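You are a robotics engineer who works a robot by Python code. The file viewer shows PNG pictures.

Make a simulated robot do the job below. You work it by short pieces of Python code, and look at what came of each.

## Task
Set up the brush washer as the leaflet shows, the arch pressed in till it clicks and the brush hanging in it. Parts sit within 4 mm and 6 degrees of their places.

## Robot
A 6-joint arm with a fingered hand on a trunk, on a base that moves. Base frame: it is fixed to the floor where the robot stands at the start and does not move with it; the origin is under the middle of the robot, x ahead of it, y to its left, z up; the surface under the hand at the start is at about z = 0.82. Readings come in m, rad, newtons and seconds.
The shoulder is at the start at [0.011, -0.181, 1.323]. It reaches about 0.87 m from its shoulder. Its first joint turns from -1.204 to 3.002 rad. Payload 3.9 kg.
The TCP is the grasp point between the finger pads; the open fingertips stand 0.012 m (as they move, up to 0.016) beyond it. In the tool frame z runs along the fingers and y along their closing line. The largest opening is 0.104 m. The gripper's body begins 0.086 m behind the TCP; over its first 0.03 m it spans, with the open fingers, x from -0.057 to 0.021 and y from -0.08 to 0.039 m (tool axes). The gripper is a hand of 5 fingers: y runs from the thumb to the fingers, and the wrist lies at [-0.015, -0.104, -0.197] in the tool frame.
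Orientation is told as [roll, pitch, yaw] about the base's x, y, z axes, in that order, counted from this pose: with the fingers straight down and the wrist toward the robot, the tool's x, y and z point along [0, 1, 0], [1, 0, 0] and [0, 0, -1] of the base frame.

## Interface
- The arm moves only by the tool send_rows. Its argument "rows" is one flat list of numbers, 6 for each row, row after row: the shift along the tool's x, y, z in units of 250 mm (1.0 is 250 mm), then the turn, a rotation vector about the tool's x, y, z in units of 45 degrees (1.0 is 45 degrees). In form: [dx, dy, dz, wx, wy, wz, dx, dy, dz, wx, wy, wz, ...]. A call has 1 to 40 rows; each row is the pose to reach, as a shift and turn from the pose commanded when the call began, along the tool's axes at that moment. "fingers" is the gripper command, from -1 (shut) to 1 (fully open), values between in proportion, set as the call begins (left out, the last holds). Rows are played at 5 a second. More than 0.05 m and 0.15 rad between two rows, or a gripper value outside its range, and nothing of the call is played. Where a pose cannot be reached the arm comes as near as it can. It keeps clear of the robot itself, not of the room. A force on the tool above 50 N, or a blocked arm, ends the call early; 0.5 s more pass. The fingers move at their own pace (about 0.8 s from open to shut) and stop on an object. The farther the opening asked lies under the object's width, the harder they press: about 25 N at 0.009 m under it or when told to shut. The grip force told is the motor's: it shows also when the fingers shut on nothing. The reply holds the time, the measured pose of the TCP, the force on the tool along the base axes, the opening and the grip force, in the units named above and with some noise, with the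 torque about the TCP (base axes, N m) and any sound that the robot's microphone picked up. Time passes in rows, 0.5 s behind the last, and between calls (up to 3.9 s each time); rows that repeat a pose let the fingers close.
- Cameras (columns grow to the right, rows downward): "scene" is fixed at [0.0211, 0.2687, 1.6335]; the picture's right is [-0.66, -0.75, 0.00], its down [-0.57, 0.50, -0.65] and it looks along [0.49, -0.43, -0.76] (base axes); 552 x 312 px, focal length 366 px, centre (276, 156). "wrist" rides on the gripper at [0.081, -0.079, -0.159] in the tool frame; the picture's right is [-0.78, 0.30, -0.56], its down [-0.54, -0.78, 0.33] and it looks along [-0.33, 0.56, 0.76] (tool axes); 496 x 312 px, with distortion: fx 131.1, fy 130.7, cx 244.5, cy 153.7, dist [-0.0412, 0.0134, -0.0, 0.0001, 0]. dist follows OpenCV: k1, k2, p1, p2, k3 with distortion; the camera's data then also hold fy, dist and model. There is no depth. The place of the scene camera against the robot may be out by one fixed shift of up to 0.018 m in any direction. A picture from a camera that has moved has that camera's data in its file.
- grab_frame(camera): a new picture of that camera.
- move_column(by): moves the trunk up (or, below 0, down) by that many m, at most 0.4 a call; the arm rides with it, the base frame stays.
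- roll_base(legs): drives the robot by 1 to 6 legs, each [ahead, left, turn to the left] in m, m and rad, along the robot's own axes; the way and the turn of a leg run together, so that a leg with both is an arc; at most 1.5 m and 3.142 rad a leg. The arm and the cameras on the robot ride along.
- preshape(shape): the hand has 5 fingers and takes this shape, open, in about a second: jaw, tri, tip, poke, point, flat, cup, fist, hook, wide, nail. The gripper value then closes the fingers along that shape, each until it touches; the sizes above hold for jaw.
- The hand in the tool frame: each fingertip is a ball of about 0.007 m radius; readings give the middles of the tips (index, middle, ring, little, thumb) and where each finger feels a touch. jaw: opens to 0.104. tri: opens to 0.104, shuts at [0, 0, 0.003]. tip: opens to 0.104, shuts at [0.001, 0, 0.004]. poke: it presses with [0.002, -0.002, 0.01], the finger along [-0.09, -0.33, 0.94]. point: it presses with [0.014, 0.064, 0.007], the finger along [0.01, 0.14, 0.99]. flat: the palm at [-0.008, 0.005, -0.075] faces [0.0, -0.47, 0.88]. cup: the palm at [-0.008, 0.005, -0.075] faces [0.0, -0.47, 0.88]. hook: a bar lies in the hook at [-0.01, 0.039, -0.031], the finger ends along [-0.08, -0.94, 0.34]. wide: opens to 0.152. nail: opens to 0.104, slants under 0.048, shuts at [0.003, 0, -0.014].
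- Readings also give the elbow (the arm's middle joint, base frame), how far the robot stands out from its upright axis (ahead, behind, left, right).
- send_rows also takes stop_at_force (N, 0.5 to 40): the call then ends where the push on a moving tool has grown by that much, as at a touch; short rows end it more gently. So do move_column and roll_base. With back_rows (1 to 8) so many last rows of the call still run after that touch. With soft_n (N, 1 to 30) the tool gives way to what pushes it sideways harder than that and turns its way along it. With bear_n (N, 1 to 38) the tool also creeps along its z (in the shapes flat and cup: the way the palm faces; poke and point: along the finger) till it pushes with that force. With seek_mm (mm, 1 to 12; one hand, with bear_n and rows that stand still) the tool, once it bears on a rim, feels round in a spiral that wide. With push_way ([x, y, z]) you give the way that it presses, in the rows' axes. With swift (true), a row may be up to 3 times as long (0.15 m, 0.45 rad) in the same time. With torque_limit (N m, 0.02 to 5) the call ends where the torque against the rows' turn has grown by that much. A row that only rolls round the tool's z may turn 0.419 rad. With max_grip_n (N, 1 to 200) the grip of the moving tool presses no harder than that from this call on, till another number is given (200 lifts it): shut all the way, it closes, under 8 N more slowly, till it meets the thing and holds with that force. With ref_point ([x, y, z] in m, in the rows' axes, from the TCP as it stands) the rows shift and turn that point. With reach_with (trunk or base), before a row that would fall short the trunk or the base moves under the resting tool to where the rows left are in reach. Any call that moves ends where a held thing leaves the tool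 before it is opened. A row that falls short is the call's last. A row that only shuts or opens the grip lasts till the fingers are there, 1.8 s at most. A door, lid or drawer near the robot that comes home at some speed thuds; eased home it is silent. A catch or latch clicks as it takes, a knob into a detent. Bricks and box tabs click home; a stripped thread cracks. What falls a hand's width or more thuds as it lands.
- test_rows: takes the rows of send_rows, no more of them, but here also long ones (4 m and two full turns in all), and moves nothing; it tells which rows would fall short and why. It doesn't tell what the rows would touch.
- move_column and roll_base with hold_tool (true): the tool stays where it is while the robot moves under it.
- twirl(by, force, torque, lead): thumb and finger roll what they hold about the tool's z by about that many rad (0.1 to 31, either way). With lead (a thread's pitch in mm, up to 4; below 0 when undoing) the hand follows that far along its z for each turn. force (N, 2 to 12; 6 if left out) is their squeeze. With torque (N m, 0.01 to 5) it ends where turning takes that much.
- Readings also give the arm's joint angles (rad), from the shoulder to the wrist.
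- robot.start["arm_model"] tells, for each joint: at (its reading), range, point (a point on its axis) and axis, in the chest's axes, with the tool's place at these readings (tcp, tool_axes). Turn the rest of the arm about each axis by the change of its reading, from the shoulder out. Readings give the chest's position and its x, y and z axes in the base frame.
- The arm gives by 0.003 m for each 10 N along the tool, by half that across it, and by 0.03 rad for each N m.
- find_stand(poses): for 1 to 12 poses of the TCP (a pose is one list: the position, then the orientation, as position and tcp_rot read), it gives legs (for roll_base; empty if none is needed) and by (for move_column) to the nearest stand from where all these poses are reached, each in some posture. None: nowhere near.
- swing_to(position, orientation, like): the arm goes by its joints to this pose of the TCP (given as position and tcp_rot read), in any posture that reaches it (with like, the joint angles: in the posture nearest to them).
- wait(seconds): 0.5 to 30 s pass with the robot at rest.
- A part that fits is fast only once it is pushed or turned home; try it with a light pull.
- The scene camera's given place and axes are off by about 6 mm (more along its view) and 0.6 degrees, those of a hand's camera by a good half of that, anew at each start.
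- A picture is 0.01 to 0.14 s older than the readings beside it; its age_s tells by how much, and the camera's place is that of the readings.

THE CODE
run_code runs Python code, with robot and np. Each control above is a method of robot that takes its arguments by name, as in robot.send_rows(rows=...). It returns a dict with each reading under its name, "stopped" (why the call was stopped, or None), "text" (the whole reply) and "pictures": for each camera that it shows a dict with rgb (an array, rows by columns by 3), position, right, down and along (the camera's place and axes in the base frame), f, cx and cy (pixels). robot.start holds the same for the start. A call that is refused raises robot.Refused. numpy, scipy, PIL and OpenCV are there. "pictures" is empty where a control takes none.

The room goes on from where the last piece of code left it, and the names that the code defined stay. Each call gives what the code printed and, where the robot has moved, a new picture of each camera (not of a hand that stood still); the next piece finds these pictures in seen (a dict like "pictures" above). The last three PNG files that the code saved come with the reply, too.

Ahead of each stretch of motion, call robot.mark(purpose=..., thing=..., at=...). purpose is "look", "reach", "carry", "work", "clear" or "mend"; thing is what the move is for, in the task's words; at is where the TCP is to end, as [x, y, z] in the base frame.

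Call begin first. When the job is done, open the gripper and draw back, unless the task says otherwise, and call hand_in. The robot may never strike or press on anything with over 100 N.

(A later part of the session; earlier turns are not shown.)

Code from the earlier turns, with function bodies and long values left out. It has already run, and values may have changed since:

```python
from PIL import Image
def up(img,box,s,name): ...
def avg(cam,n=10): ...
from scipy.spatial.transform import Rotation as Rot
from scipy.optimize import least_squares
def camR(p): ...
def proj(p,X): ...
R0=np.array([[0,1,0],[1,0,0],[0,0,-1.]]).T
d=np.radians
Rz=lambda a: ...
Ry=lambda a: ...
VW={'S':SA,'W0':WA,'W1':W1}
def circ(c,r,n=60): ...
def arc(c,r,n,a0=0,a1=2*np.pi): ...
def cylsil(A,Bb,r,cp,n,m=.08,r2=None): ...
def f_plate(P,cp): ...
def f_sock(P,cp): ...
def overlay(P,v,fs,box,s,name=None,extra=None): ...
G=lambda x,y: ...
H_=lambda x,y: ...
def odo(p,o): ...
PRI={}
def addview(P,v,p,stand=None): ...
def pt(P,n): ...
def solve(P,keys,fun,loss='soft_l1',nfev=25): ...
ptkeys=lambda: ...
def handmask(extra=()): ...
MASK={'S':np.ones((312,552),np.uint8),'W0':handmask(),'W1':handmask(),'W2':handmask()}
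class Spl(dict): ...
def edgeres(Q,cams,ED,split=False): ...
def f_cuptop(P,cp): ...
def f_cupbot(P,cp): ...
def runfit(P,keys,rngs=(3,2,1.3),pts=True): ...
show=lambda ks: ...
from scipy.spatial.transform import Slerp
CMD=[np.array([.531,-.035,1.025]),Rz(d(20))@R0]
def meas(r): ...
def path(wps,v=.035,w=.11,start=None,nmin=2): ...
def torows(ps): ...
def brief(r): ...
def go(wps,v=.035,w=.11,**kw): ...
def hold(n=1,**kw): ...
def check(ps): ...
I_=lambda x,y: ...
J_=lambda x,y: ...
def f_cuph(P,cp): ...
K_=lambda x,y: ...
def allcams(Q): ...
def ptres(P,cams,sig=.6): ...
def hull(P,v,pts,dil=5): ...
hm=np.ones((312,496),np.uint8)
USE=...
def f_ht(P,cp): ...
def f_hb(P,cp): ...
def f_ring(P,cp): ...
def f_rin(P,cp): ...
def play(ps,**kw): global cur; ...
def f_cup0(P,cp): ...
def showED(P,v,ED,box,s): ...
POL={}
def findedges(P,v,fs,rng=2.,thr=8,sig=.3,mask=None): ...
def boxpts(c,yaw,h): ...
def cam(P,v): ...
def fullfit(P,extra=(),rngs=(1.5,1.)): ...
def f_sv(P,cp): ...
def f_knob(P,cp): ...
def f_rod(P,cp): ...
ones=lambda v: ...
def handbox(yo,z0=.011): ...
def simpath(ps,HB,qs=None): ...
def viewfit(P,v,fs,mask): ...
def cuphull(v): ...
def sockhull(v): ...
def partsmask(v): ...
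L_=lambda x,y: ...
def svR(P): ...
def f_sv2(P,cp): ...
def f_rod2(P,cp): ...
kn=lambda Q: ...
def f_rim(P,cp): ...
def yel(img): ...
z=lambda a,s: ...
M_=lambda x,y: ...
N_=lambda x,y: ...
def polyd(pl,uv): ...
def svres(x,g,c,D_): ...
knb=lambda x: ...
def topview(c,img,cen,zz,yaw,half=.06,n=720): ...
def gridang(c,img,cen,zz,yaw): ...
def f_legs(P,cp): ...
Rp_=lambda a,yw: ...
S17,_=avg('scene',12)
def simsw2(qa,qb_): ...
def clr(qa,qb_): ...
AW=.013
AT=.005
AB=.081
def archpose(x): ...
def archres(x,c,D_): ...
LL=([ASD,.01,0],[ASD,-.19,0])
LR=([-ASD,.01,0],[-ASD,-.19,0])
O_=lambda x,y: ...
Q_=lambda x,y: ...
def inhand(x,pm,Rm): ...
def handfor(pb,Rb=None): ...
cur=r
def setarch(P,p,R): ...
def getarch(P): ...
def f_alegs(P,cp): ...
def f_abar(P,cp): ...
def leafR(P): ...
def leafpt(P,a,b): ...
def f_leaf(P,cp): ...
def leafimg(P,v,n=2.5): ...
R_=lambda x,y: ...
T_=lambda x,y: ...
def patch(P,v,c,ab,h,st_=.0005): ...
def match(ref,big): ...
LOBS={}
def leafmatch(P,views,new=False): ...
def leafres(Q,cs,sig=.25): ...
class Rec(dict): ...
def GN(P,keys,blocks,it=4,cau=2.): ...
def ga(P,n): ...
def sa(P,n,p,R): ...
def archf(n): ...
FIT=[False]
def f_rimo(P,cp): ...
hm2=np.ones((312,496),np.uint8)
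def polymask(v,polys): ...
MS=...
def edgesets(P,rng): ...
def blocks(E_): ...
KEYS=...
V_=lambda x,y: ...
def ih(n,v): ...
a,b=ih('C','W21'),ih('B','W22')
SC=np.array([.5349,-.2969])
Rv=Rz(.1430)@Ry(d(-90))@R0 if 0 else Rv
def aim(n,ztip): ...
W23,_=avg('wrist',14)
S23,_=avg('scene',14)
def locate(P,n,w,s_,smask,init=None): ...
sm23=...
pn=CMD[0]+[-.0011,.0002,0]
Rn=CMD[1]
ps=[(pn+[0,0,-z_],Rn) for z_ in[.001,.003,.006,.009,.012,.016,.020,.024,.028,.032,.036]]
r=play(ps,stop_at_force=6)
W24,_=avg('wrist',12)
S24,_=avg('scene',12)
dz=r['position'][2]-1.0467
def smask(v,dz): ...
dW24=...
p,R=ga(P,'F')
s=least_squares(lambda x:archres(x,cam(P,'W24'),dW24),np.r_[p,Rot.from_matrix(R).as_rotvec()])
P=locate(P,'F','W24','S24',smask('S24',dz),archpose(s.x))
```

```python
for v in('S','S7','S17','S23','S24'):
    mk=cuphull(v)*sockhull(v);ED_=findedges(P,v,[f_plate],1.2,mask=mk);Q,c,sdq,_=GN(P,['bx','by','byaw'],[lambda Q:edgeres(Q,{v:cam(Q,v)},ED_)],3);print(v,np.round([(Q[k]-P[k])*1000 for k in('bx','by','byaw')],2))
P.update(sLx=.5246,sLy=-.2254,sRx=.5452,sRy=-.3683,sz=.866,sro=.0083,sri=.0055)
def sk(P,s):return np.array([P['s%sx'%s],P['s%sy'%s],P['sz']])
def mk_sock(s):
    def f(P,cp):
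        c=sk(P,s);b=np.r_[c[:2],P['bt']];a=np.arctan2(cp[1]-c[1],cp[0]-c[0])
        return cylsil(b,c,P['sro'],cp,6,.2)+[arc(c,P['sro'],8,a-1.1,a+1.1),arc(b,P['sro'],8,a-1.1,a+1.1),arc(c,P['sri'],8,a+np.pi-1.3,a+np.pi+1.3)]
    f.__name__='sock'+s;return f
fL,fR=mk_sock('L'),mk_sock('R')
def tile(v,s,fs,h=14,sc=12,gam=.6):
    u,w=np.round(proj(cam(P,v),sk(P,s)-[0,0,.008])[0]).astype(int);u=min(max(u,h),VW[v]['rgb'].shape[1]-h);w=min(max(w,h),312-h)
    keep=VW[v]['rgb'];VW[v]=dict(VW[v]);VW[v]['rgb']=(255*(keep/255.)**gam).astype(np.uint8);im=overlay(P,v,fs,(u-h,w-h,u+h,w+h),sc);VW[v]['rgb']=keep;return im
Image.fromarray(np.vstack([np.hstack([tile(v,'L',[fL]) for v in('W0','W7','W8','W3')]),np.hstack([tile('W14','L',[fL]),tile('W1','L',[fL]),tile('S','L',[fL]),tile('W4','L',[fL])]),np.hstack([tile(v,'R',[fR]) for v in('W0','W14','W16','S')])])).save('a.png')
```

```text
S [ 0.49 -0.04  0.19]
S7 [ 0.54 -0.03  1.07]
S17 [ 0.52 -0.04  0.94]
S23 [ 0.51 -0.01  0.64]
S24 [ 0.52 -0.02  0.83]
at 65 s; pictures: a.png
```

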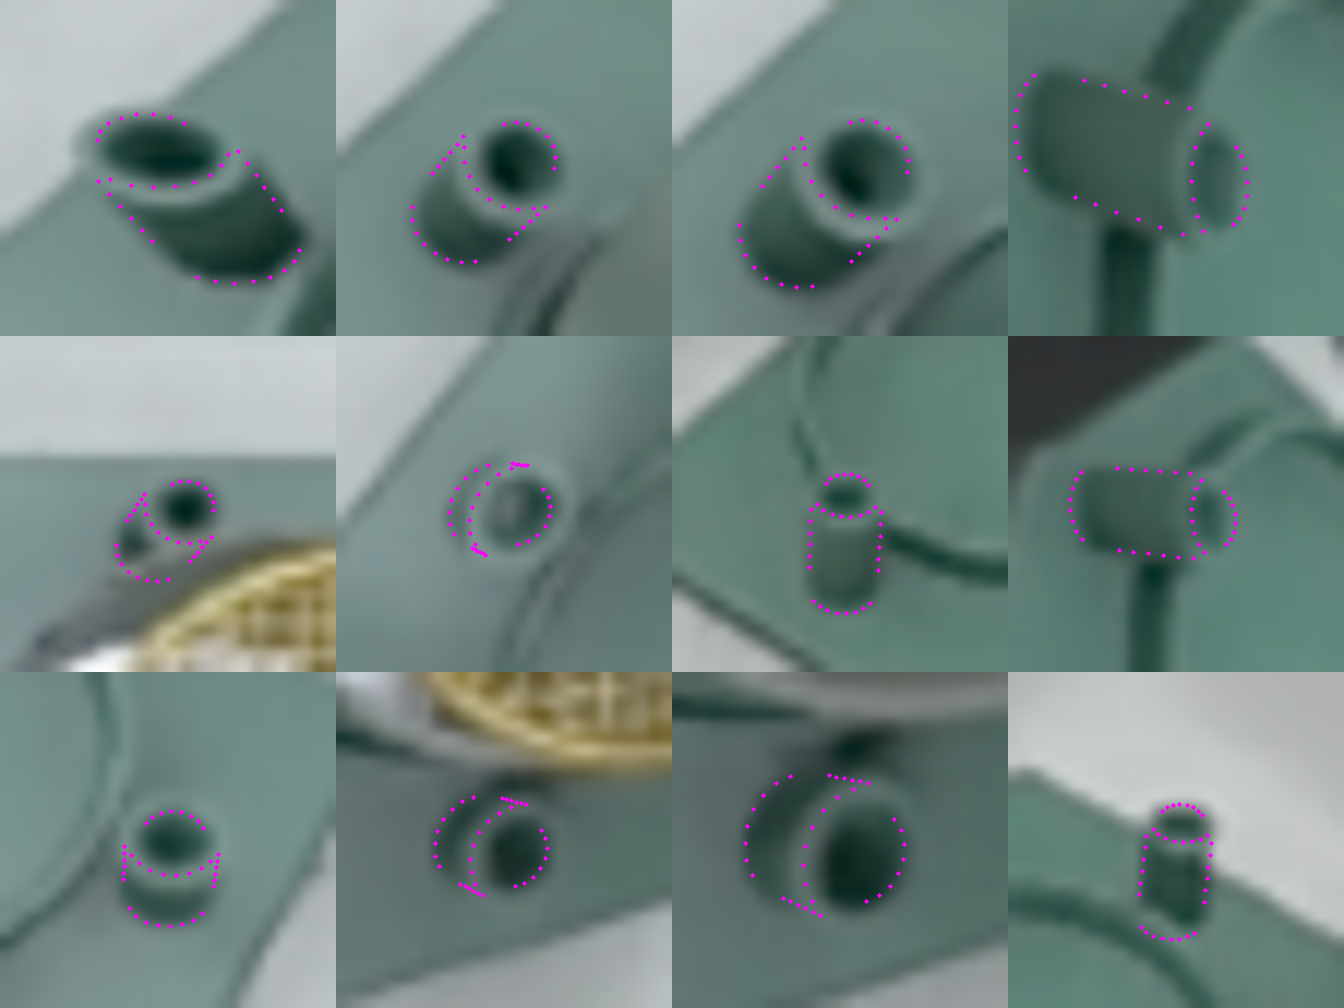

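```python
def mk_sock(s):
    def inner(P,cp):return [arc(sk(P,s),P['sri'],20)]
    def outer(P,cp):
        c=sk(P,s);a=np.arctan2(cp[1]-c[1],cp[0]-c[0]);return [arc(c,P['sro'],8,a-.9,a+.9)]
    def wall(P,cp):
        c=sk(P,s);b=np.r_[c[:2],P['bt']];a=np.arctan2(cp[1]-c[1],cp[0]-c[0]);return cylsil(b,c,P['sro'],cp,6,.15)+[arc(b,P['sro'],8,a-1.1,a+1.1)]
    for f in(inner,outer,wall):f.__name__+=s
    POL[inner.__name__]=([0,1,0],lambda P,j,p:sk(P,s));POL[outer.__name__]=([0,-1,0],lambda P,j,p:sk(P,s));POL[wall.__name__]=([0,1,0],lambda P,j,p:sk(P,s)*[1,1,0]+p*[0,0,1])
    return [inner,outer,wall]
FS={s:mk_sock(s) for s in'LR'};P.update(sz=.863,sro=.0088,sri=.006)
SV={'L':('W0','W7','W8','W3','W4','W14','S','W2'),'R':('W0','W14','W16','W3','W2','S','W1')}
for rng in(1.2,1.,.8):
    ES={}
    for s_ in SV:
        for v in SV[s_]:ES.setdefault(v,[]).extend(findedges(P,v,FS[s_],rng,mask=ones(v),thr=5))
    P,c,sd,_=GN(P,'sLx sLy sRx sRy sz sro sri'.split(),[(lambda Q,v=v:edgeres(Q,{v:cam(Q,v)},ES[v])) for v in ES],3)
show('sLx sLy sRx sRy sz sro sri bt'.split());print((sk(P,'L')+sk(P,'R'))/2,np.linalg.norm(sk(P,'L')-sk(P,'R'))/2,np.arctan2(P['sRx']-P['sLx'],P['sLy']-P['sRy']))
Image.fromarray(np.vstack([np.hstack([tile(v,'L',FS['L']) for v in('W0','W7','W8','W3')]),np.hstack([tile(v,'L',FS['L']) for v in('W14','W2','S','W4')]),np.hstack([tile(v,'R',FS['R']) for v in('W0','W14','W16','S')])])).save('a.png')
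def tipf(n):
    def f(P,cp):
        p,R=ga(P,n);return [arc(p+R@[P['ASD'],-P['AL'],0],P['alr'],12)]
    return f
Image.fromarray(np.hstack([tile('S17','L',FS['L'][:1],12,20),tile('S23','L',[tipf('E')],12,20),tile('S24','L',[tipf('F')],12,20)])).save('b.png')
```

```text
sLx 0.5249(0.1), sLy -0.2263(0.1), sRx 0.5455(0.1), sRy -0.3690(0.1), sz 0.8634(0.1), sro 0.0093(0.0), sri 0.0060(0.0), bt 0.8318(0.0)
[ 0.5352 -0.2976  0.8634] 0.07210548533058372 0.1436787789285973
at 65 s; pictures: a.png, b.png
```

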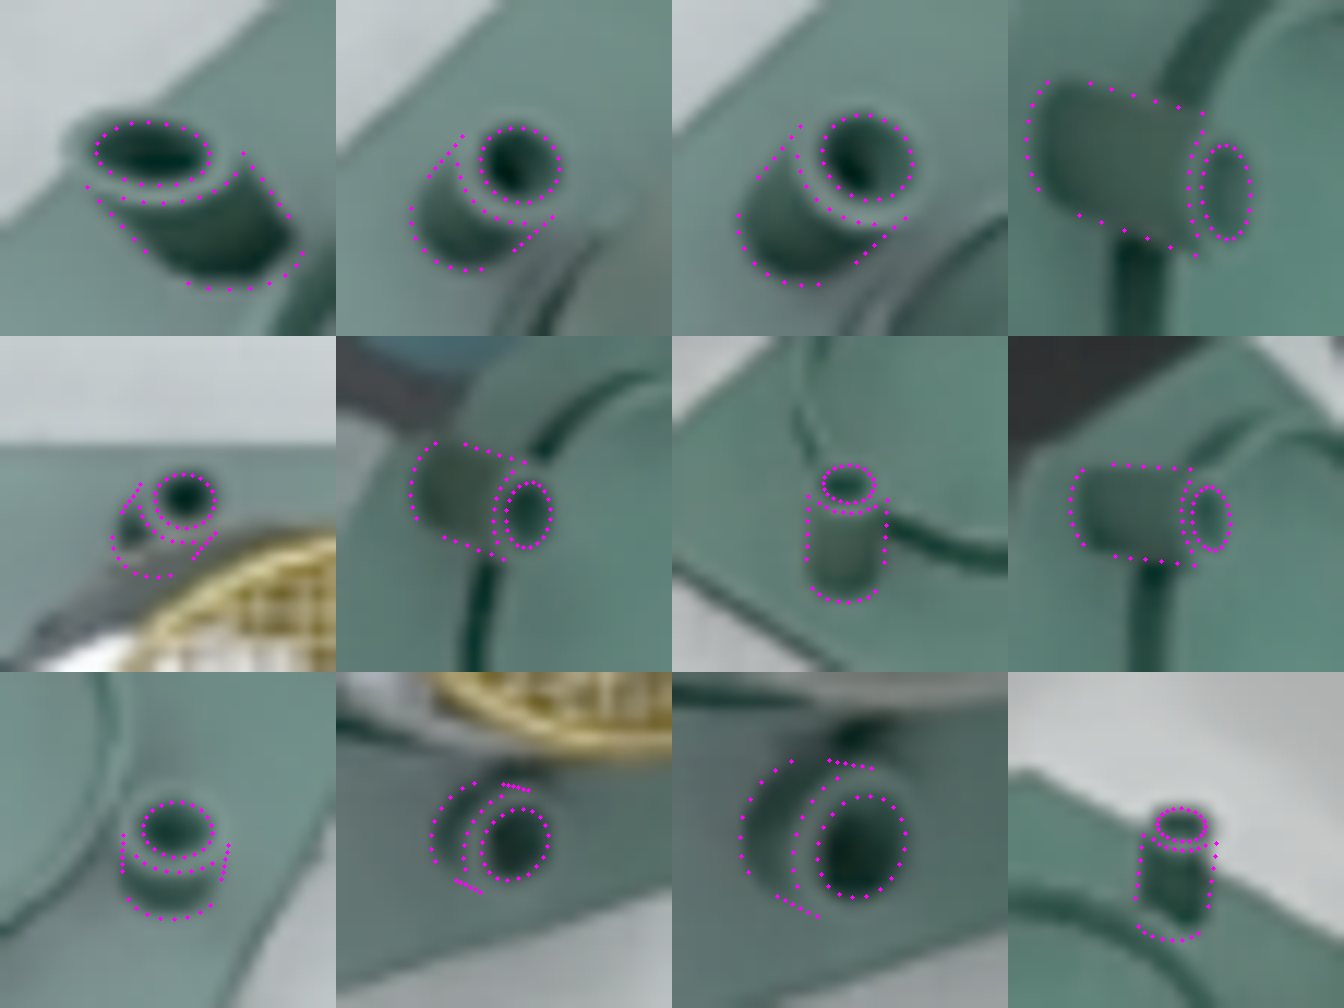

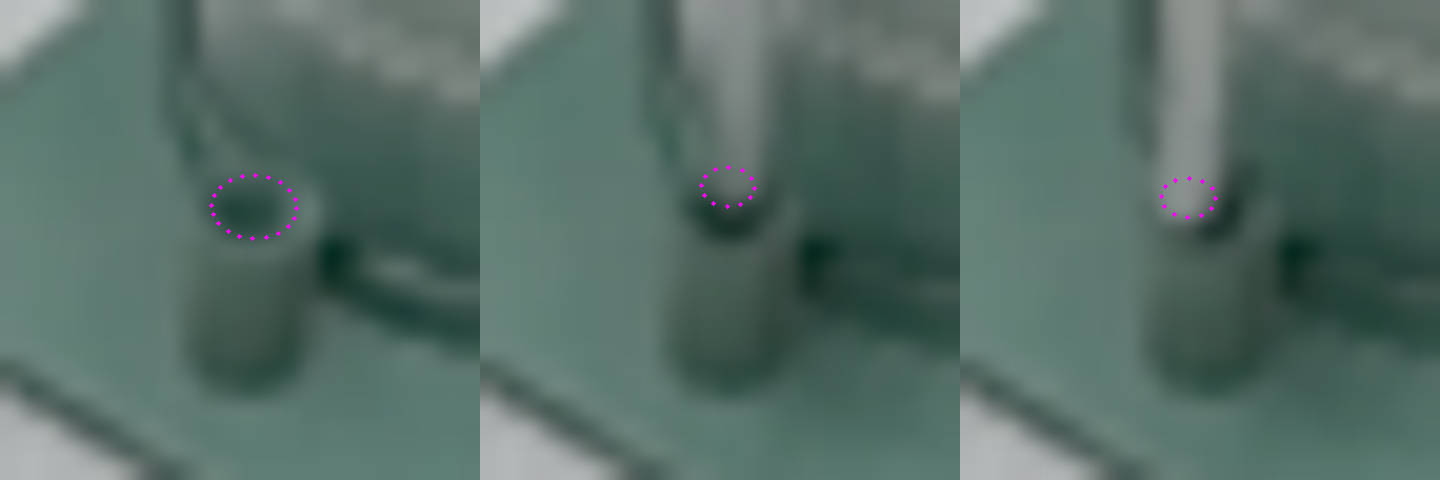

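```python
SC=(sk(P,'L')+sk(P,'R'))[:2]/2;Rv=Rz(.1432)@Ry(d(-90))@R0 if 0 else Rv
pm,Rm=meas(cur);print(pm,CMD[0],np.degrees(Rot.from_matrix(Rm@CMD[1].T).as_rotvec()))
CMD[0][2]=pm[2]
pn,Rn=aim('F',.8672);print(pn-CMD[0])
robot.mark(purpose='mend',thing='arch',at=pn.tolist())
mid=Slerp([0,1],Rot.from_matrix([CMD[1],Rn]))
r=play([(CMD[0]+[0,0,.003],CMD[1]),((CMD[0]+pn)/2+[0,0,.002],mid(.5).as_matrix()),(pn,Rn),(pn,Rn),(pn,Rn)])
def snap(k,n,init):
    global P
    w,s_='W%d'%k,'S%d'%k;Wk,_=avg('wrist',14);VW[s_],_=avg('scene',14);addview(P,w,Wk)
    for i in range(6):PRI[w+'_%d'%i]=(0,.001 if i<3 else .002)
    P=locate(P,n,w,s_,smask(s_,init[0][2]-1.0452),init)
    pm,Rm=meas(cur);print('meas-cmd mm',np.round((pm-CMD[0])*1000,1),'mrad',np.round(Rot.from_matrix(Rm@CMD[1].T).as_rotvec()*1000,1))
    overlay(P,w,[*archf(n),f_rimo,f_knob],(0,100,330,312),4,'a.png')
    Image.fromarray(np.hstack([tile('S17','L',FS['L'][:1],12,20),tile(s_,'L',[],12,20),tile(s_,'L',[tipf(n)],12,20)])).save('b.png')
snap(25,'G',(np.r_[SC,.8672+P['AL']],Rv))
```

```text
[ 0.5342 -0.3102  1.0448] [ 0.5337 -0.3103  1.0448] [ 0.055  -0.1062  0.1724]
[ 0.0027 -0.0001  0.0009]
{'stopped': None, 't': 65.8, 'position': [0.5374, -0.3105, 1.0456], 'tcp_rot': [-1.669, -1.269, 1.87], 'wrist_force': [0.0, 0.0, -1.1], 'ft_torque': [-0.02, 0.0, -0.04], 'grip_width': 0.0048, 'grasp_force': 25.1, 'joint angles': [-0.18, 0.784, 0.0, 1.087, 0.483, 1.244, 0.094]}
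mean force: [0.26, -0.15, -1.2]
fingertips: [[0.0073, 0.0086, 0.004], [-0.0099, 0.0079, 0.0031], [-0.0276, 0.0027, -0.0017], [-0.0419, 0.0063, -0.0129], [0.002, -0.0108, 0.0018]]
touch: [[0.008, 0.0088, 0.0056], [-0.0091, 0.0034, 0.0036], [-0.025, -0.0029, -0.0021], -, [0.0004, -0.0061, 0.0021]]
joints allow a turn about the tool's z of: [2.269, -1.396]
cost 224 view [-1.  -0.6  1.2  6.5 -3.2 -1.1] bar [ 0.5355 -0.2967  1.0457] rot deg [ 0.8797  0.9185 -0.5045]
tip [ 0.5231 -0.2227  0.8686] off mm [-1.9  3.8]
tip [ 0.5423 -0.3652  0.8661] off mm [-3.2  3.6]
meas-cmd mm [ 1.  -0.1 -0.1] mrad [ 2.2  0.2 -4.1]
at 66 s; pictures: scene, wrist, a.png, b.png
```

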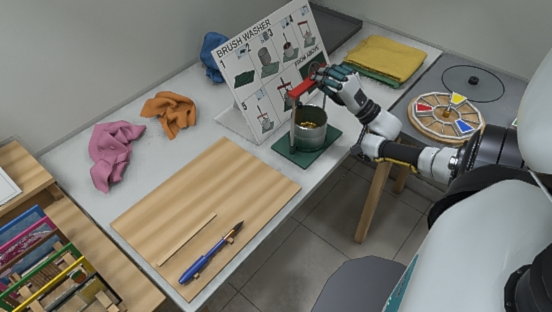

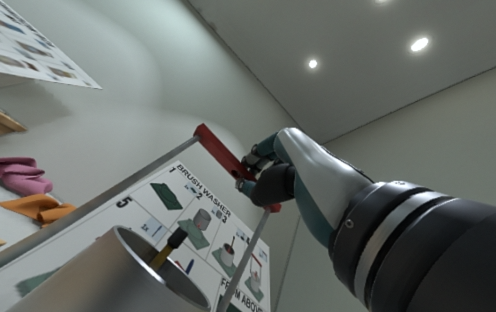

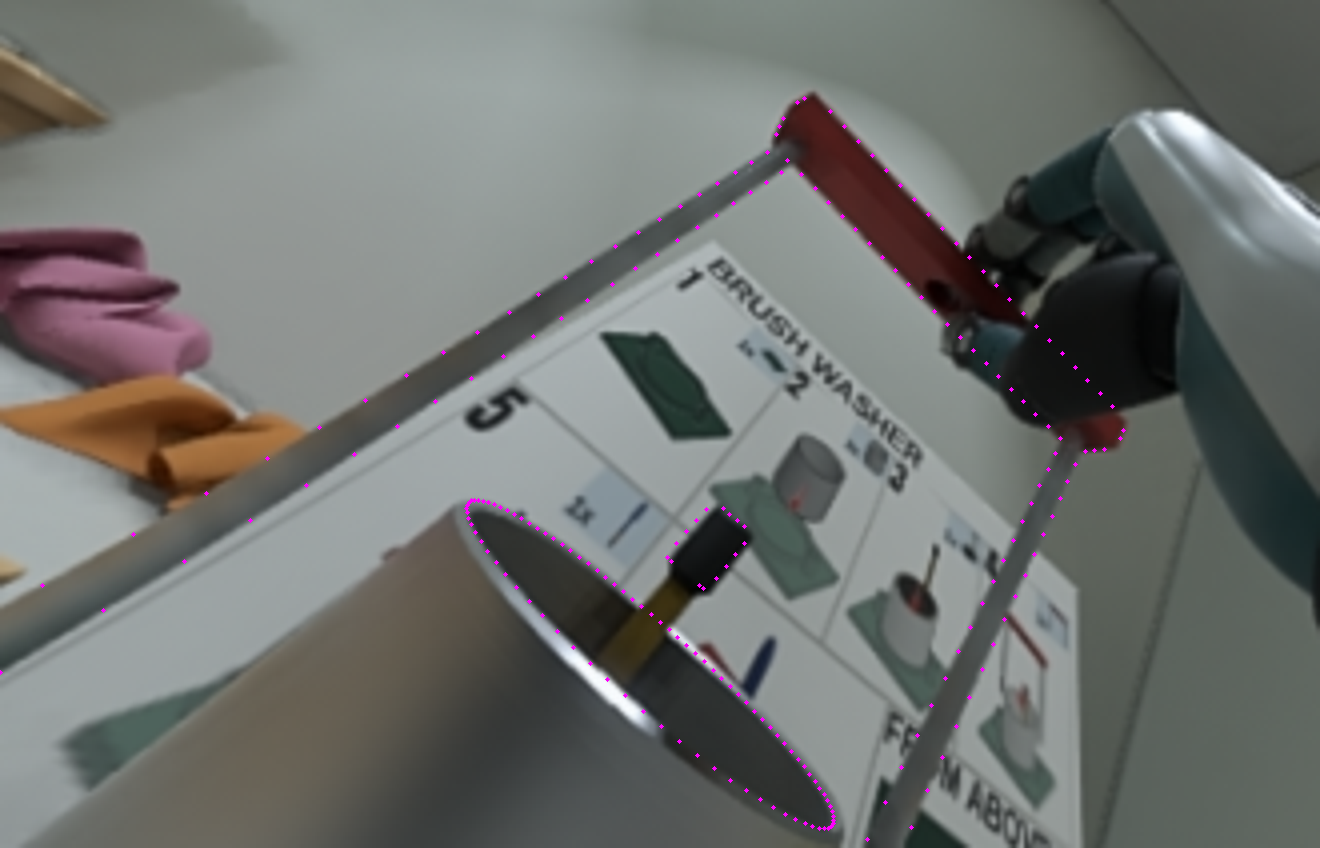

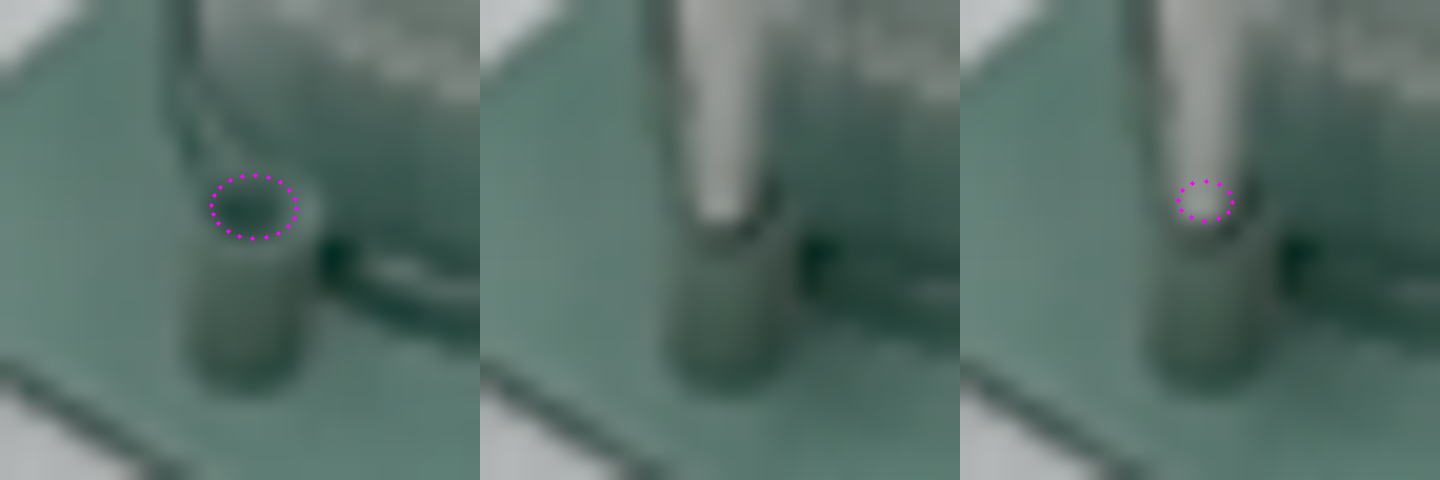

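```python
def wristonly(n,w):
    Q=dict(P)
    for rng in(1.5,1.):
        Ew=findedges(Q,w,archf(n),rng,mask=hm2,thr=6)
        def f(Q):
            FIT[0]=True;o=edgeres(Q,{w:cam(Q,w)},Ew);FIT[0]=False;return o
        Q,c,sd,_=GN(Q,[n+str(i) for i in range(6)],[f],3)
    c=cam(Q,w);p,R=ga(Q,n);return camR(c).T@(p-c['position']),camR(c).T@R
ref=wristonly('B','W22')
for n,w in(('C','W21'),('B','W22'),('E','W23'),('F','W24'),('G','W25')):
    p,R=wristonly(n,w);print(n,'shift',np.round(ref[1].T@(p-ref[0])*1000,1),'rot',np.round(np.degrees(Rot.from_matrix(ref[1].T@R).as_rotvec()),2),'tipL',np.round(ref[1].T@(p+R@[.072,-.178,0]-ref[0]-ref[1]@[.072,-.178,0])*1000,1))
for w in('W22','W23','W24','W25'):
    for nm,fs in(('leaf',[]),('leaf+knob',[f_knob]),('leaf+rim',[f_rimo])):
        Ew=findedges(P,w,fs,1.5,mask=ones(w)) if fs else []
        Q,c,sd,_=GN(P,[w+'_%d'%i for i in range(6)],[lambda Q:np.r_[leafres(Q,{w:cam(Q,w)}),edgeres(Q,{w:cam(Q,w)},Ew) if Ew else []]],3)
        print(w,nm,len(LOBS[w]),round(c),np.round([Q[w+'_%d'%i]*1000 for i in range(6)],1))
```

```text
C shift [0.1 0.2 0.2] rot [ 0.06 -0.29 -0.54] tipL [-1.6 -0.5  0.4]
B shift [0. 0. 0.] rot [0. 0. 0.] tipL [-0. -0.  0.]
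E shift [0.  0.1 0.1] rot [ 0.1  -0.06  0.01] tipL [ 0.   0.1 -0.1]
F shift [-0.3  1.6  0.2] rot [-0.3  -0.81  1.77] tipL [5.2 3.9 2.2]
G shift [-0.4  1.5  0.2] rot [ 0.48 -0.66  2.55] tipL [ 7.5  4.9 -0.4]
W22 leaf 19 6 [-0.4 -1.   0.1  1.2 -0.3  0.3]
W22 leaf+knob 19 20 [-1.2 -2.1  0.5 -1.4  0.7 -1.2]
W22 leaf+rim 19 30 [-1.  -2.7  0.1 -1.4  0.4 -2.7]
W23 leaf 19 38 [ 0.1 -0.5  0.5  1.2  0.5  0.4]
W23 leaf+knob 19 41 [-0.5 -1.3  0.9 -0.9  1.3 -0.5]
W23 leaf+rim 19 199 [-1.2  0.9  0.9  3.5  3.   0.3]
W24 leaf 19 36 [ 0.2 -0.4  0.5  1.2  0.3  0.9]
W24 leaf+knob 19 43 [-0.  -1.5  1.2 -1.5 -0.2 -0.5]
W24 leaf+rim 19 145 [ 1.5  0.6 -0.   6.5 -2.6 -1.2]
W25 leaf 18 13 [-1.5 -1.4  1.2  2.2 -1.2  2.4]
W25 leaf+knob 18 25 [-2.  -2.9  2.2 -1.7 -1.4  0.6]
W25 leaf+rim 18 144 [-0.8 -0.9  1.   6.2 -3.5 -1.1]
at 66 s; pictures: none, as the robot has not moved
```

```python
def locate(P,n,w,s_,smask,init=None):
    if init is not None:sa(P,n,*init)
    leafmatch(P,[w])
    for rng in(2.5,1.5,1.):
        Ew=findedges(P,w,archf(n),rng,mask=hm2,thr=6)+findedges(P,w,[f_knob],rng,mask=ones(w));Es=findedges(P,s_,archf(n),rng,mask=smask,thr=6)
        def f(Q):
            FIT[0]=True;cs={w:cam(Q,w),s_:cam(Q,s_)};o=np.r_[leafres(Q,cs),edgeres(Q,cs,Ew+Es)];FIT[0]=False;return o
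        P,c,sd,_=GN(P,[n+str(i) for i in range(6)]+[w+'_%d'%i for i in range(6)],[f],3)
    p,R=ga(P,n);print('cost',round(c),'view',np.round([P[w+'_%d'%i]*1000 for i in range(6)],1),'bar',p,'rot deg',np.degrees([P[n+str(i)] for i in(3,4,5)]))
    for sg in(1,-1):
        t=p+R@[sg*P['ASD'],-P['AL'],0];print('tip',t,'off mm',np.round((t[:2]-SC-sg*P['ASD']*Rv[:2,0])*1000,1))
    return P
for n,k in(('B',22),('E',23),('F',24),('G',25)):P=locate(P,n,'W%d'%k,'S%d'%k,smask('S%d'%k,P[n+'2']-1.0452))
```

```text
cost 89 view [-1.1 -2.1  0.5 -1.6  0.3 -1.3] bar [ 0.5382 -0.2954  1.0678] rot deg [0.365  1.0348 0.5838]
tip [ 0.524  -0.2232  0.89  ] off mm [-0.9  3.3]
tip [ 0.5459 -0.3653  0.8887] off mm [0.5 3.5]
cost 102 view [-0.1 -1.8  1.  -1.8  0.3 -0.6] bar [ 0.5348 -0.2969  1.0463] rot deg [ 0.0596 -0.0486  0.0939]
tip [ 0.5246 -0.2256  0.8679] off mm [-0.4  0.9]
tip [ 0.5453 -0.3679  0.8678] off mm [-0.2  0.9]
cost 105 view [ 0.4 -1.9  1.4 -2.7 -0.9  0.1] bar [ 0.5327 -0.2966  1.0455] rot deg [ 1.852  -0.2899 -0.5489]
tip [ 0.5241 -0.2195  0.8694] off mm [-0.9  6.9]
tip [ 0.5432 -0.362   0.8649] off mm [-2.3  6.8]
cost 98 view [-1.8 -3.1  2.5 -2.2 -2.2  0.4] bar [ 0.5359 -0.2959  1.0462] rot deg [ 1.0905  1.3497 -0.1183]
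tip [ 0.5217 -0.2213  0.8694] off mm [-3.3  5.1]
tip [ 0.5418 -0.3637  0.8662] off mm [-3.6  5.1]
at 66 s; pictures: none, as the robot has not moved
```

```python
def f_wall(P,cp):return cylsil(np.array([P['hx'],P['hy'],.86]),np.array([P['hx'],P['hy'],P['hz']-.003]),P['cr'],cp,24,.01)
def f_rimf(P,cp):
    a=np.arctan2(cp[1]-P['hy'],cp[0]-P['hx'])+np.pi;c=np.array([P['hx'],P['hy'],P['hz']])
    return [arc(c,P['cri'],40,a-1.9,a+1.9)]
def f_rimx(P,cp):
    a=np.arctan2(cp[1]-P['hy'],cp[0]-P['hx'])+np.pi;c=np.array([P['hx'],P['hy'],P['hz']])
    return [arc(c,P['cr'],40,a-1.8,a+1.8)]
POL['f_rimf']=POL['f_rim'];P['cr']=.052
Image.fromarray(np.vstack([overlay(P,v,[f_wall,f_rimf,f_rimx,f_knob],(0,215,230,312),6) for v in('W23','W25')])).save('a.png')
Image.fromarray(np.vstack([overlay(P,v,[f_wall,f_rimf,f_rimx,f_knob],(0,215,230,312),6) for v in('W22','W24')])).save('b.png')
```

```text
at 66 s; pictures: a.png, b.png
```

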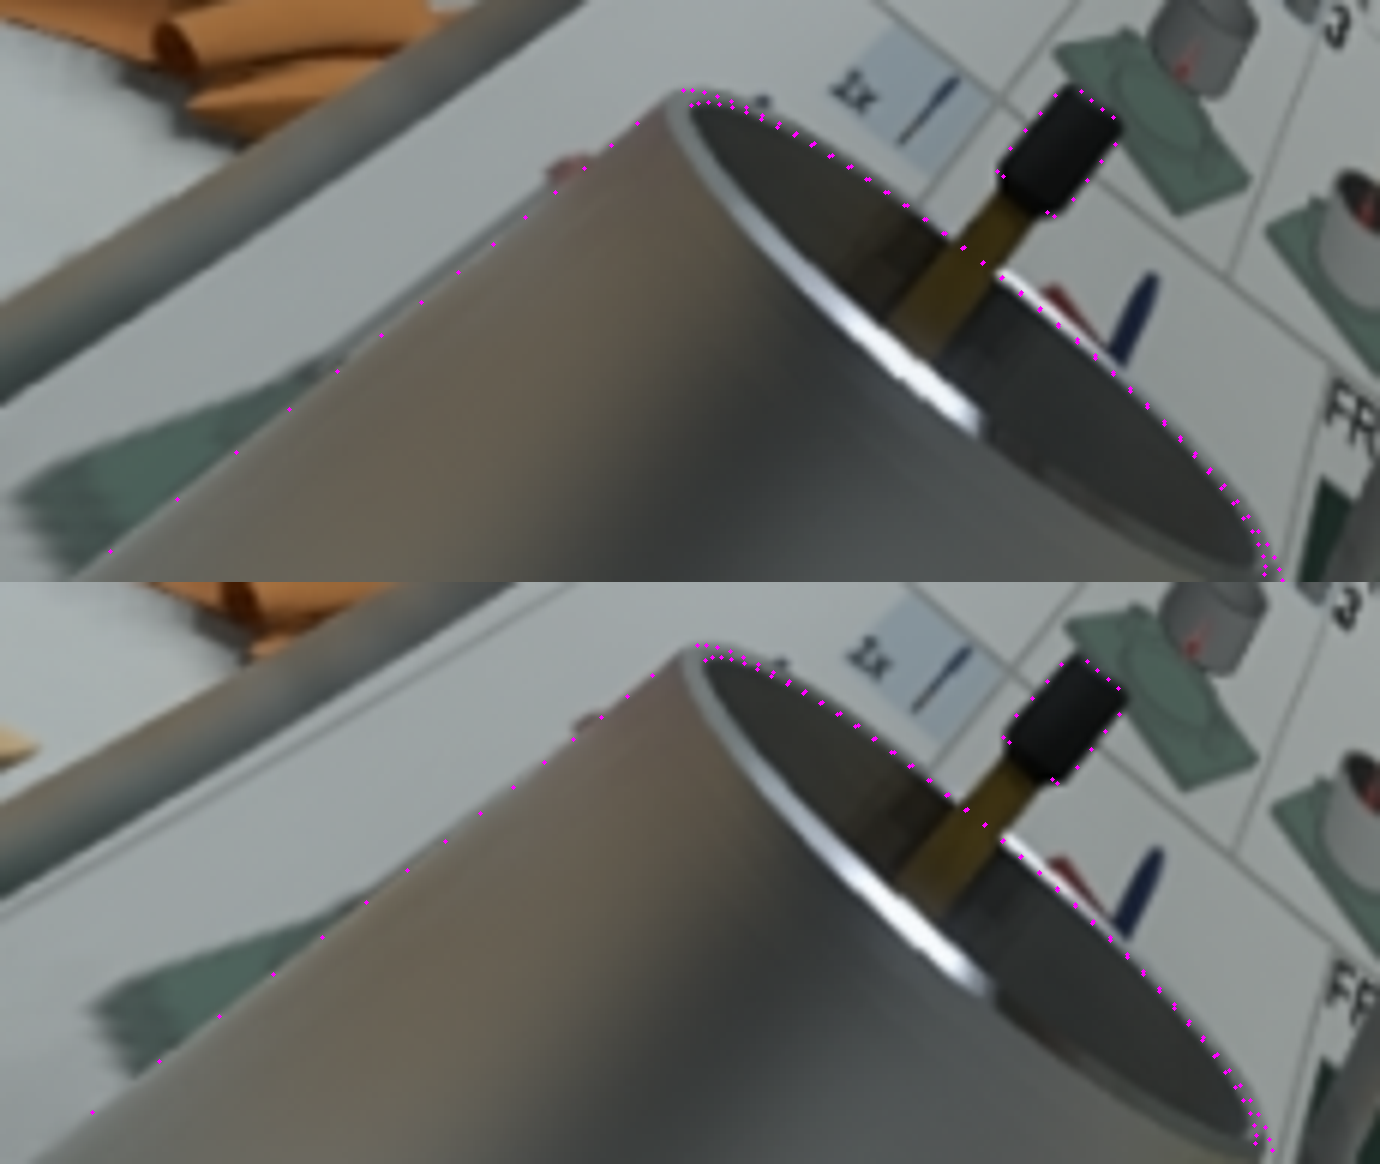

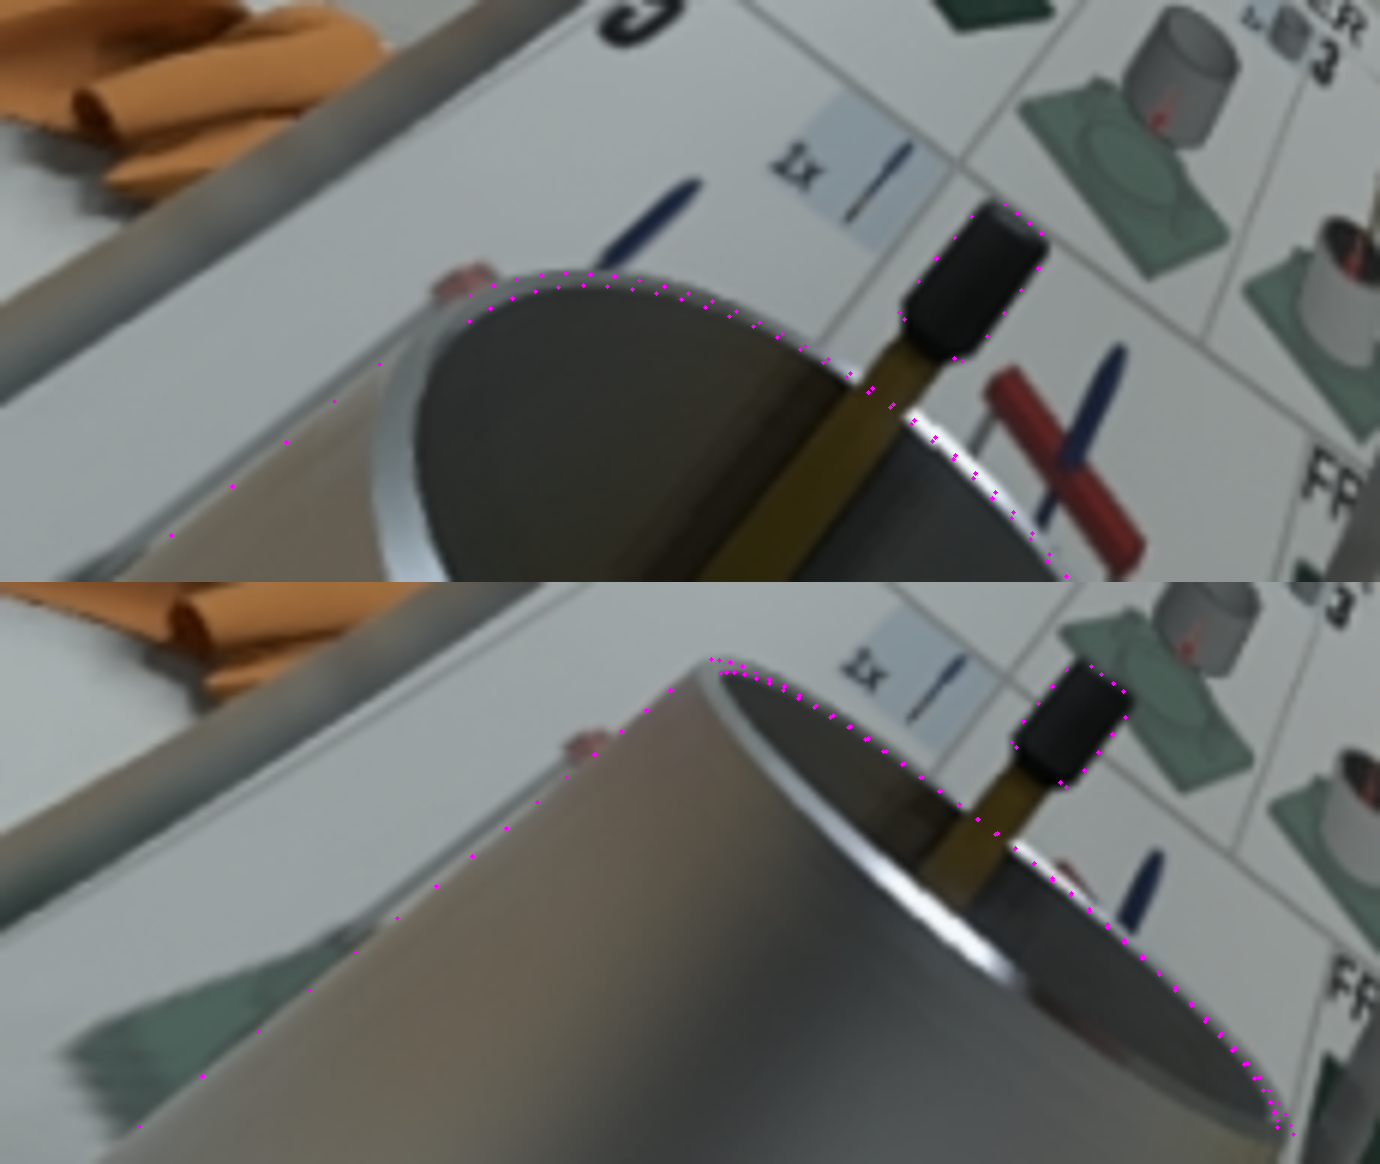

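```python
P.update(hz=.9238,cri=.0493,cr=.0521)
def torus(P,cp,a0,a1,n):
    c=np.array([P['hx'],P['hy'],P['hz']]);rt=(P['cr']-P['cri'])/2;p,t=arc(c,P['cri']+rt,n,a0,a1);o=np.cross(t,cp-p);o/=np.linalg.norm(o,axis=1)[:,None];o*=np.sign(o[:,2:3]);return p+rt*o,t
def f_rimn(P,cp):
    a=np.arctan2(cp[1]-P['hy'],cp[0]-P['hx']);return [torus(P,cp,a-1.05,a+1.05,30)]
def f_rimf(P,cp):
    a=np.arctan2(cp[1]-P['hy'],cp[0]-P['hx'])+np.pi;return [arc([P['hx'],P['hy'],P['hz']],P['cri'],40,a-1.9,a+1.9)]
POL['f_rimn']=POL['f_rimf']=POL['f_rim']
POL['f_wall']=([0,0,1],lambda P,j,p:np.array([P['hx'],P['hy'],0])+p*[0,0,1])
HV=[('C',21),('B',22),('E',23),('F',24),('G',25)]
def rodmask(P,v):return hull(P,v,np.vstack([circ([P['kx'],P['ky'],z_],.004,12) for z_ in(.89,.94)]),5)
def edgesets(P,rng):
    E_={}
    def add(v,fs,mask,thr=8,sig=.3):E_.setdefault(v,[]).extend(findedges(P,v,fs,rng,mask=mask,thr=thr,sig=sig))
    for v in USE:add(v,USE[v],MASK[v])
    for n,k in HV:
        add('W%d'%k,archf(n),hm2,thr=6);add('S%d'%k,archf(n),MS['S21'] if k==21 else smask('S%d'%k,P[n+'2']-1.0452),thr=6)
        if k>21:add('W%d'%k,[f_rimn,f_rimf,f_wall],rodmask(P,'W%d'%k),sig=.4);add('W%d'%k,[f_knob],ones('W22'))
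    for v in('S','W2','W3','W4','W5','W10','W12','W17','W18'):add(v,archf('D')[1:],handmask() if v[0]=='W' else ones(v),sig=.4)
    add('S11',[f_rimo],ones('S11'),sig=.5);add('W10',[f_rimo],hm,sig=.5);add('W16',[f_rimo],handmask(),sig=.5);add('S17',[f_knob],ones('S17'),sig=.5)
    for s_ in SV:
        for v in SV[s_]:E_.setdefault(v,[]).extend(findedges(P,v,FS[s_],min(rng,1.),mask=ones(v),thr=5))
    return E_
PRI['cr']=(.052,.0007)
def keysall():return list(dict.fromkeys([k for k in PRI if k not in('hbx','hby','hh')]+KEYS+[n+str(i) for n,k in HV for i in range(6)]+'sLx sLy sRx sRy sz sro sri'.split()))
def report(n):
    p,R=ga(P,n);print(n,'bar',p,'rot deg',np.round(np.degrees([P[n+str(i)] for i in(3,4,5)]),2),*['%s %s'%(s_,np.round((p+R@[sg*P['ASD'],-P['AL'],0]-sk(P,s_))*1000,1)) for s_,sg in(('L',1),('R',-1))])
for rng in(1.5,1.):
    E_=edgesets(P,rng);P,c,sd,CV=GN(P,keysall(),blocks(E_),3);print(rng,c)
show([k for k in PRI if k[0] in 'swo']);show('bx by byaw hx hy hz cri cr kx ky AL ASD alr sLx sLy sRx sRy sz sro sri'.split())
for n,k in HV[1:]:report(n);print('   view',np.round([P['W%d_%d'%(k,i)]*1000 for i in range(6)],1))
FIT[0]=True
for v in('W25','S25'):print(v,[(e[1].__name__,e[2],len(x),round(float(np.median(x))*e[6],2),round(float(np.std(x))*e[6],2)) for e,x in zip(E_[v],edgeres(P,{v:cam(P,v)},E_[v],True))])
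FIT[0]=False
```

```text
1.5 1938.9918152324046
1.0 1735.2725639090156
s0 -0.0069(1.1), w0 -0.0020(0.5), s1 0.0066(1.1), w1 0.0011(0.5), s2 0.0060(1.4), w2 0.0017(0.4), s3 0.0051(1.0), w3 -0.0044(0.7), s4 -0.0029(0.9), w4 -0.0001(0.7), s5 0.0017(0.7), w5 -0.0003(0.6), o0x 0.0022(1.4), o0y -0.0002(1.5), o0h -0.0008(2.0)
bx 0.5345(0.4), by -0.2968(0.6), byaw 0.1401(1.1), hx 0.5346(0.4), hy -0.2970(0.6), hz 0.9232(0.4), cri 0.0489(0.1), cr 0.0514(0.1), kx 0.5701(0.7), ky -0.2923(0.6), AL 0.1784(0.4), ASD 0.0721(0.1), alr 0.0038(0.0), sLx 0.5249(0.4), sLy -0.2256(0.6), sRx 0.5452(0.4), sRy -0.3683(0.6), sz 0.8629(0.5), sro 0.0094(0.0), sri 0.0061(0.0)
B bar [ 0.5384 -0.2959  1.0673] rot deg [0.48 1.06 0.61] L [-0.8  2.4 26.8] R [ 1.   2.7 25.3]
   view [-0.5 -0.9 -0.4 -0.9  0.2 -1.5]
E bar [ 0.5347 -0.2973  1.0458] rot deg [ 0.19 -0.02 -0.  ] L [-0.3  0.2  4.8] R [-0.1  0.3  4.3]
   view [ 0.3 -0.6 -0.3 -0.6  0.8 -0.7]
F bar [ 0.5329 -0.2971  1.0449] rot deg [ 1.97 -0.26 -0.59] L [-0.7  6.   6.2] R [-1.9  6.   1.4]
   view [ 0.8 -0.5  0.2 -1.2 -0.3  0.2]
G bar [ 0.5361 -0.2966  1.0455] rot deg [ 1.22  1.33 -0.1 ] L [-3.   4.1  6.1] R [-3.1  4.2  2.6]
   view [-1.3 -1.4  1.3 -0.3 -1.6  1. ]
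W25 [('legsG', 0, 22, -0.03, 0.09), ('legsG', 1, 22, 0.01, 0.12), ('legsG', 2, 16, -0.03, 0.17), ('legsG', 3, 16, -0.03, 0.22), ('abarG', 1, 9, -0.01, 0.05), ('abarG', 2, 11, -0.03, 0.07), ('abarG', 5, 2, -0.11, 0.03), ('abarG', 7, 2, -0.25, 0.0), ('abarG', 9, 3, 0.08, 0.06), ('abarG', 11, 3, -0.06, 0.06), ('f_rimn', 0, 25, 0.03, 0.19), ('f_rimf', 0, 31, 0.06, 0.19), ('f_wall', 1, 8, -0.12, 0.43), ('f_knob', 0, 4, -0.09, 0.08), ('f_knob', 1, 4, 0.07, 0.05), ('f_knob', 2, 4, 0.08, 0.32), ('f_knob', 3, 2, 0.0, 0.28), ('f_knob', 4, 2, -0.14, 0.55)]
S25 [('legsG', 0, 2, 0.17, 0.05), ('legsG', 1, 2, -0.35, 0.25), ('legsG', 2, 6, 0.24, 0.11), ('legsG', 3, 5, -0.21, 0.11), ('abarG', 0, 10, 0.28, 0.52), ('abarG', 3, 10, 0.14, 0.26), ('abarG', 4, 1, -0.52, 0.0), ('abarG', 9, 3, 0.06, 0.11)]
at 66 s; pictures: none, as the robot has not moved
```

```python
SC=(sk(P,'L')+sk(P,'R'))[:2]/2;Rv=Rv
syaw=np.arctan2(P['sRx']-P['sLx'],P['sLy']-P['sRy']);print(SC,syaw,np.arctan2(-Rv[0,0],Rv[1,0]))
def locate(P,n,w,s_,smask,init=None):
    if init is not None:sa(P,n,*init)
    leafmatch(P,[w])
    for rng in(2.5,1.5,1.):
        Ew=findedges(P,w,archf(n),rng,mask=hm2,thr=6)+findedges(P,w,[f_knob],rng,mask=ones(w))+findedges(P,w,[f_rimn,f_rimf,f_wall],rng,mask=rodmask(P,w),sig=.4);Es=findedges(P,s_,archf(n),rng,mask=smask,thr=6)
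        def f(Q):
            FIT[0]=True;cs={w:cam(Q,w),s_:cam(Q,s_)};o=np.r_[leafres(Q,cs),edgeres(Q,cs,Ew+Es)];FIT[0]=False;return o
        P,c,sd,_=GN(P,[n+str(i) for i in range(6)]+[w+'_%d'%i for i in range(6)],[f],3)
    print('cost',round(c),'view',np.round([P[w+'_%d'%i]*1000 for i in range(6)],1));return P
pn,Rn=aim('G',.8662);pn=pn+[.0003,0,0];print(pn-CMD[0])
mid=Slerp([0,1],Rot.from_matrix([CMD[1],Rn]))
r=play([((CMD[0]+pn)/2+[0,0,.0005],mid(.5).as_matrix()),(pn,Rn),(pn,Rn),(pn,Rn)])
snap(26,'H',(np.r_[SC,.8662+P['AL']],Rv));report('H')
```

```text
[ 0.535 -0.297] 0.14118125417237784 0.14275721691836765
[-0.0008 -0.0003 -0.0006]
{'stopped': None, 't': 66.7, 'position': [0.5338, -0.3101, 1.0453], 'tcp_rot': [-1.718, -1.248, 1.918], 'wrist_force': [1.2, -0.7, -1.1], 'ft_torque': [0.0, 0.05, -0.01], 'grip_width': 0.0048, 'grasp_force': 25.0, 'joint angles': [-0.155, 0.775, 0.0, 1.047, 0.452, 1.279, 0.096]}
mean force: [-0.16, 0.44, -1.21]
fingertips: [[0.0073, 0.0086, 0.004], [-0.0099, 0.0079, 0.0031], [-0.0276, 0.0027, -0.0017], [-0.0419, 0.0063, -0.0129], [0.0015, -0.0108, 0.0023]]
touch: [[0.0064, 0.0085, 0.0049], [-0.0089, 0.0035, 0.0027], [-0.0253, -0.0017, -0.0026], -, [0.0005, -0.0053, 0.0022]]
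joints allow a turn about the tool's z of: [2.269, -1.396]
cost 93 view [-0.4 -0.8 -0.8 -1.5 -0.4 -0.3]
meas-cmd mm [-1.8  0.6  0.2] mrad [ 8.3  2.4 -4.4]
H bar [ 0.535  -0.2973  1.0441] rot deg [-0.   -0.06 -0.06] L [ 0.1 -0.4  2.8] R [ 0.2 -0.3  2.8]
at 67 s; pictures: scene, wrist, a.png, b.png
```

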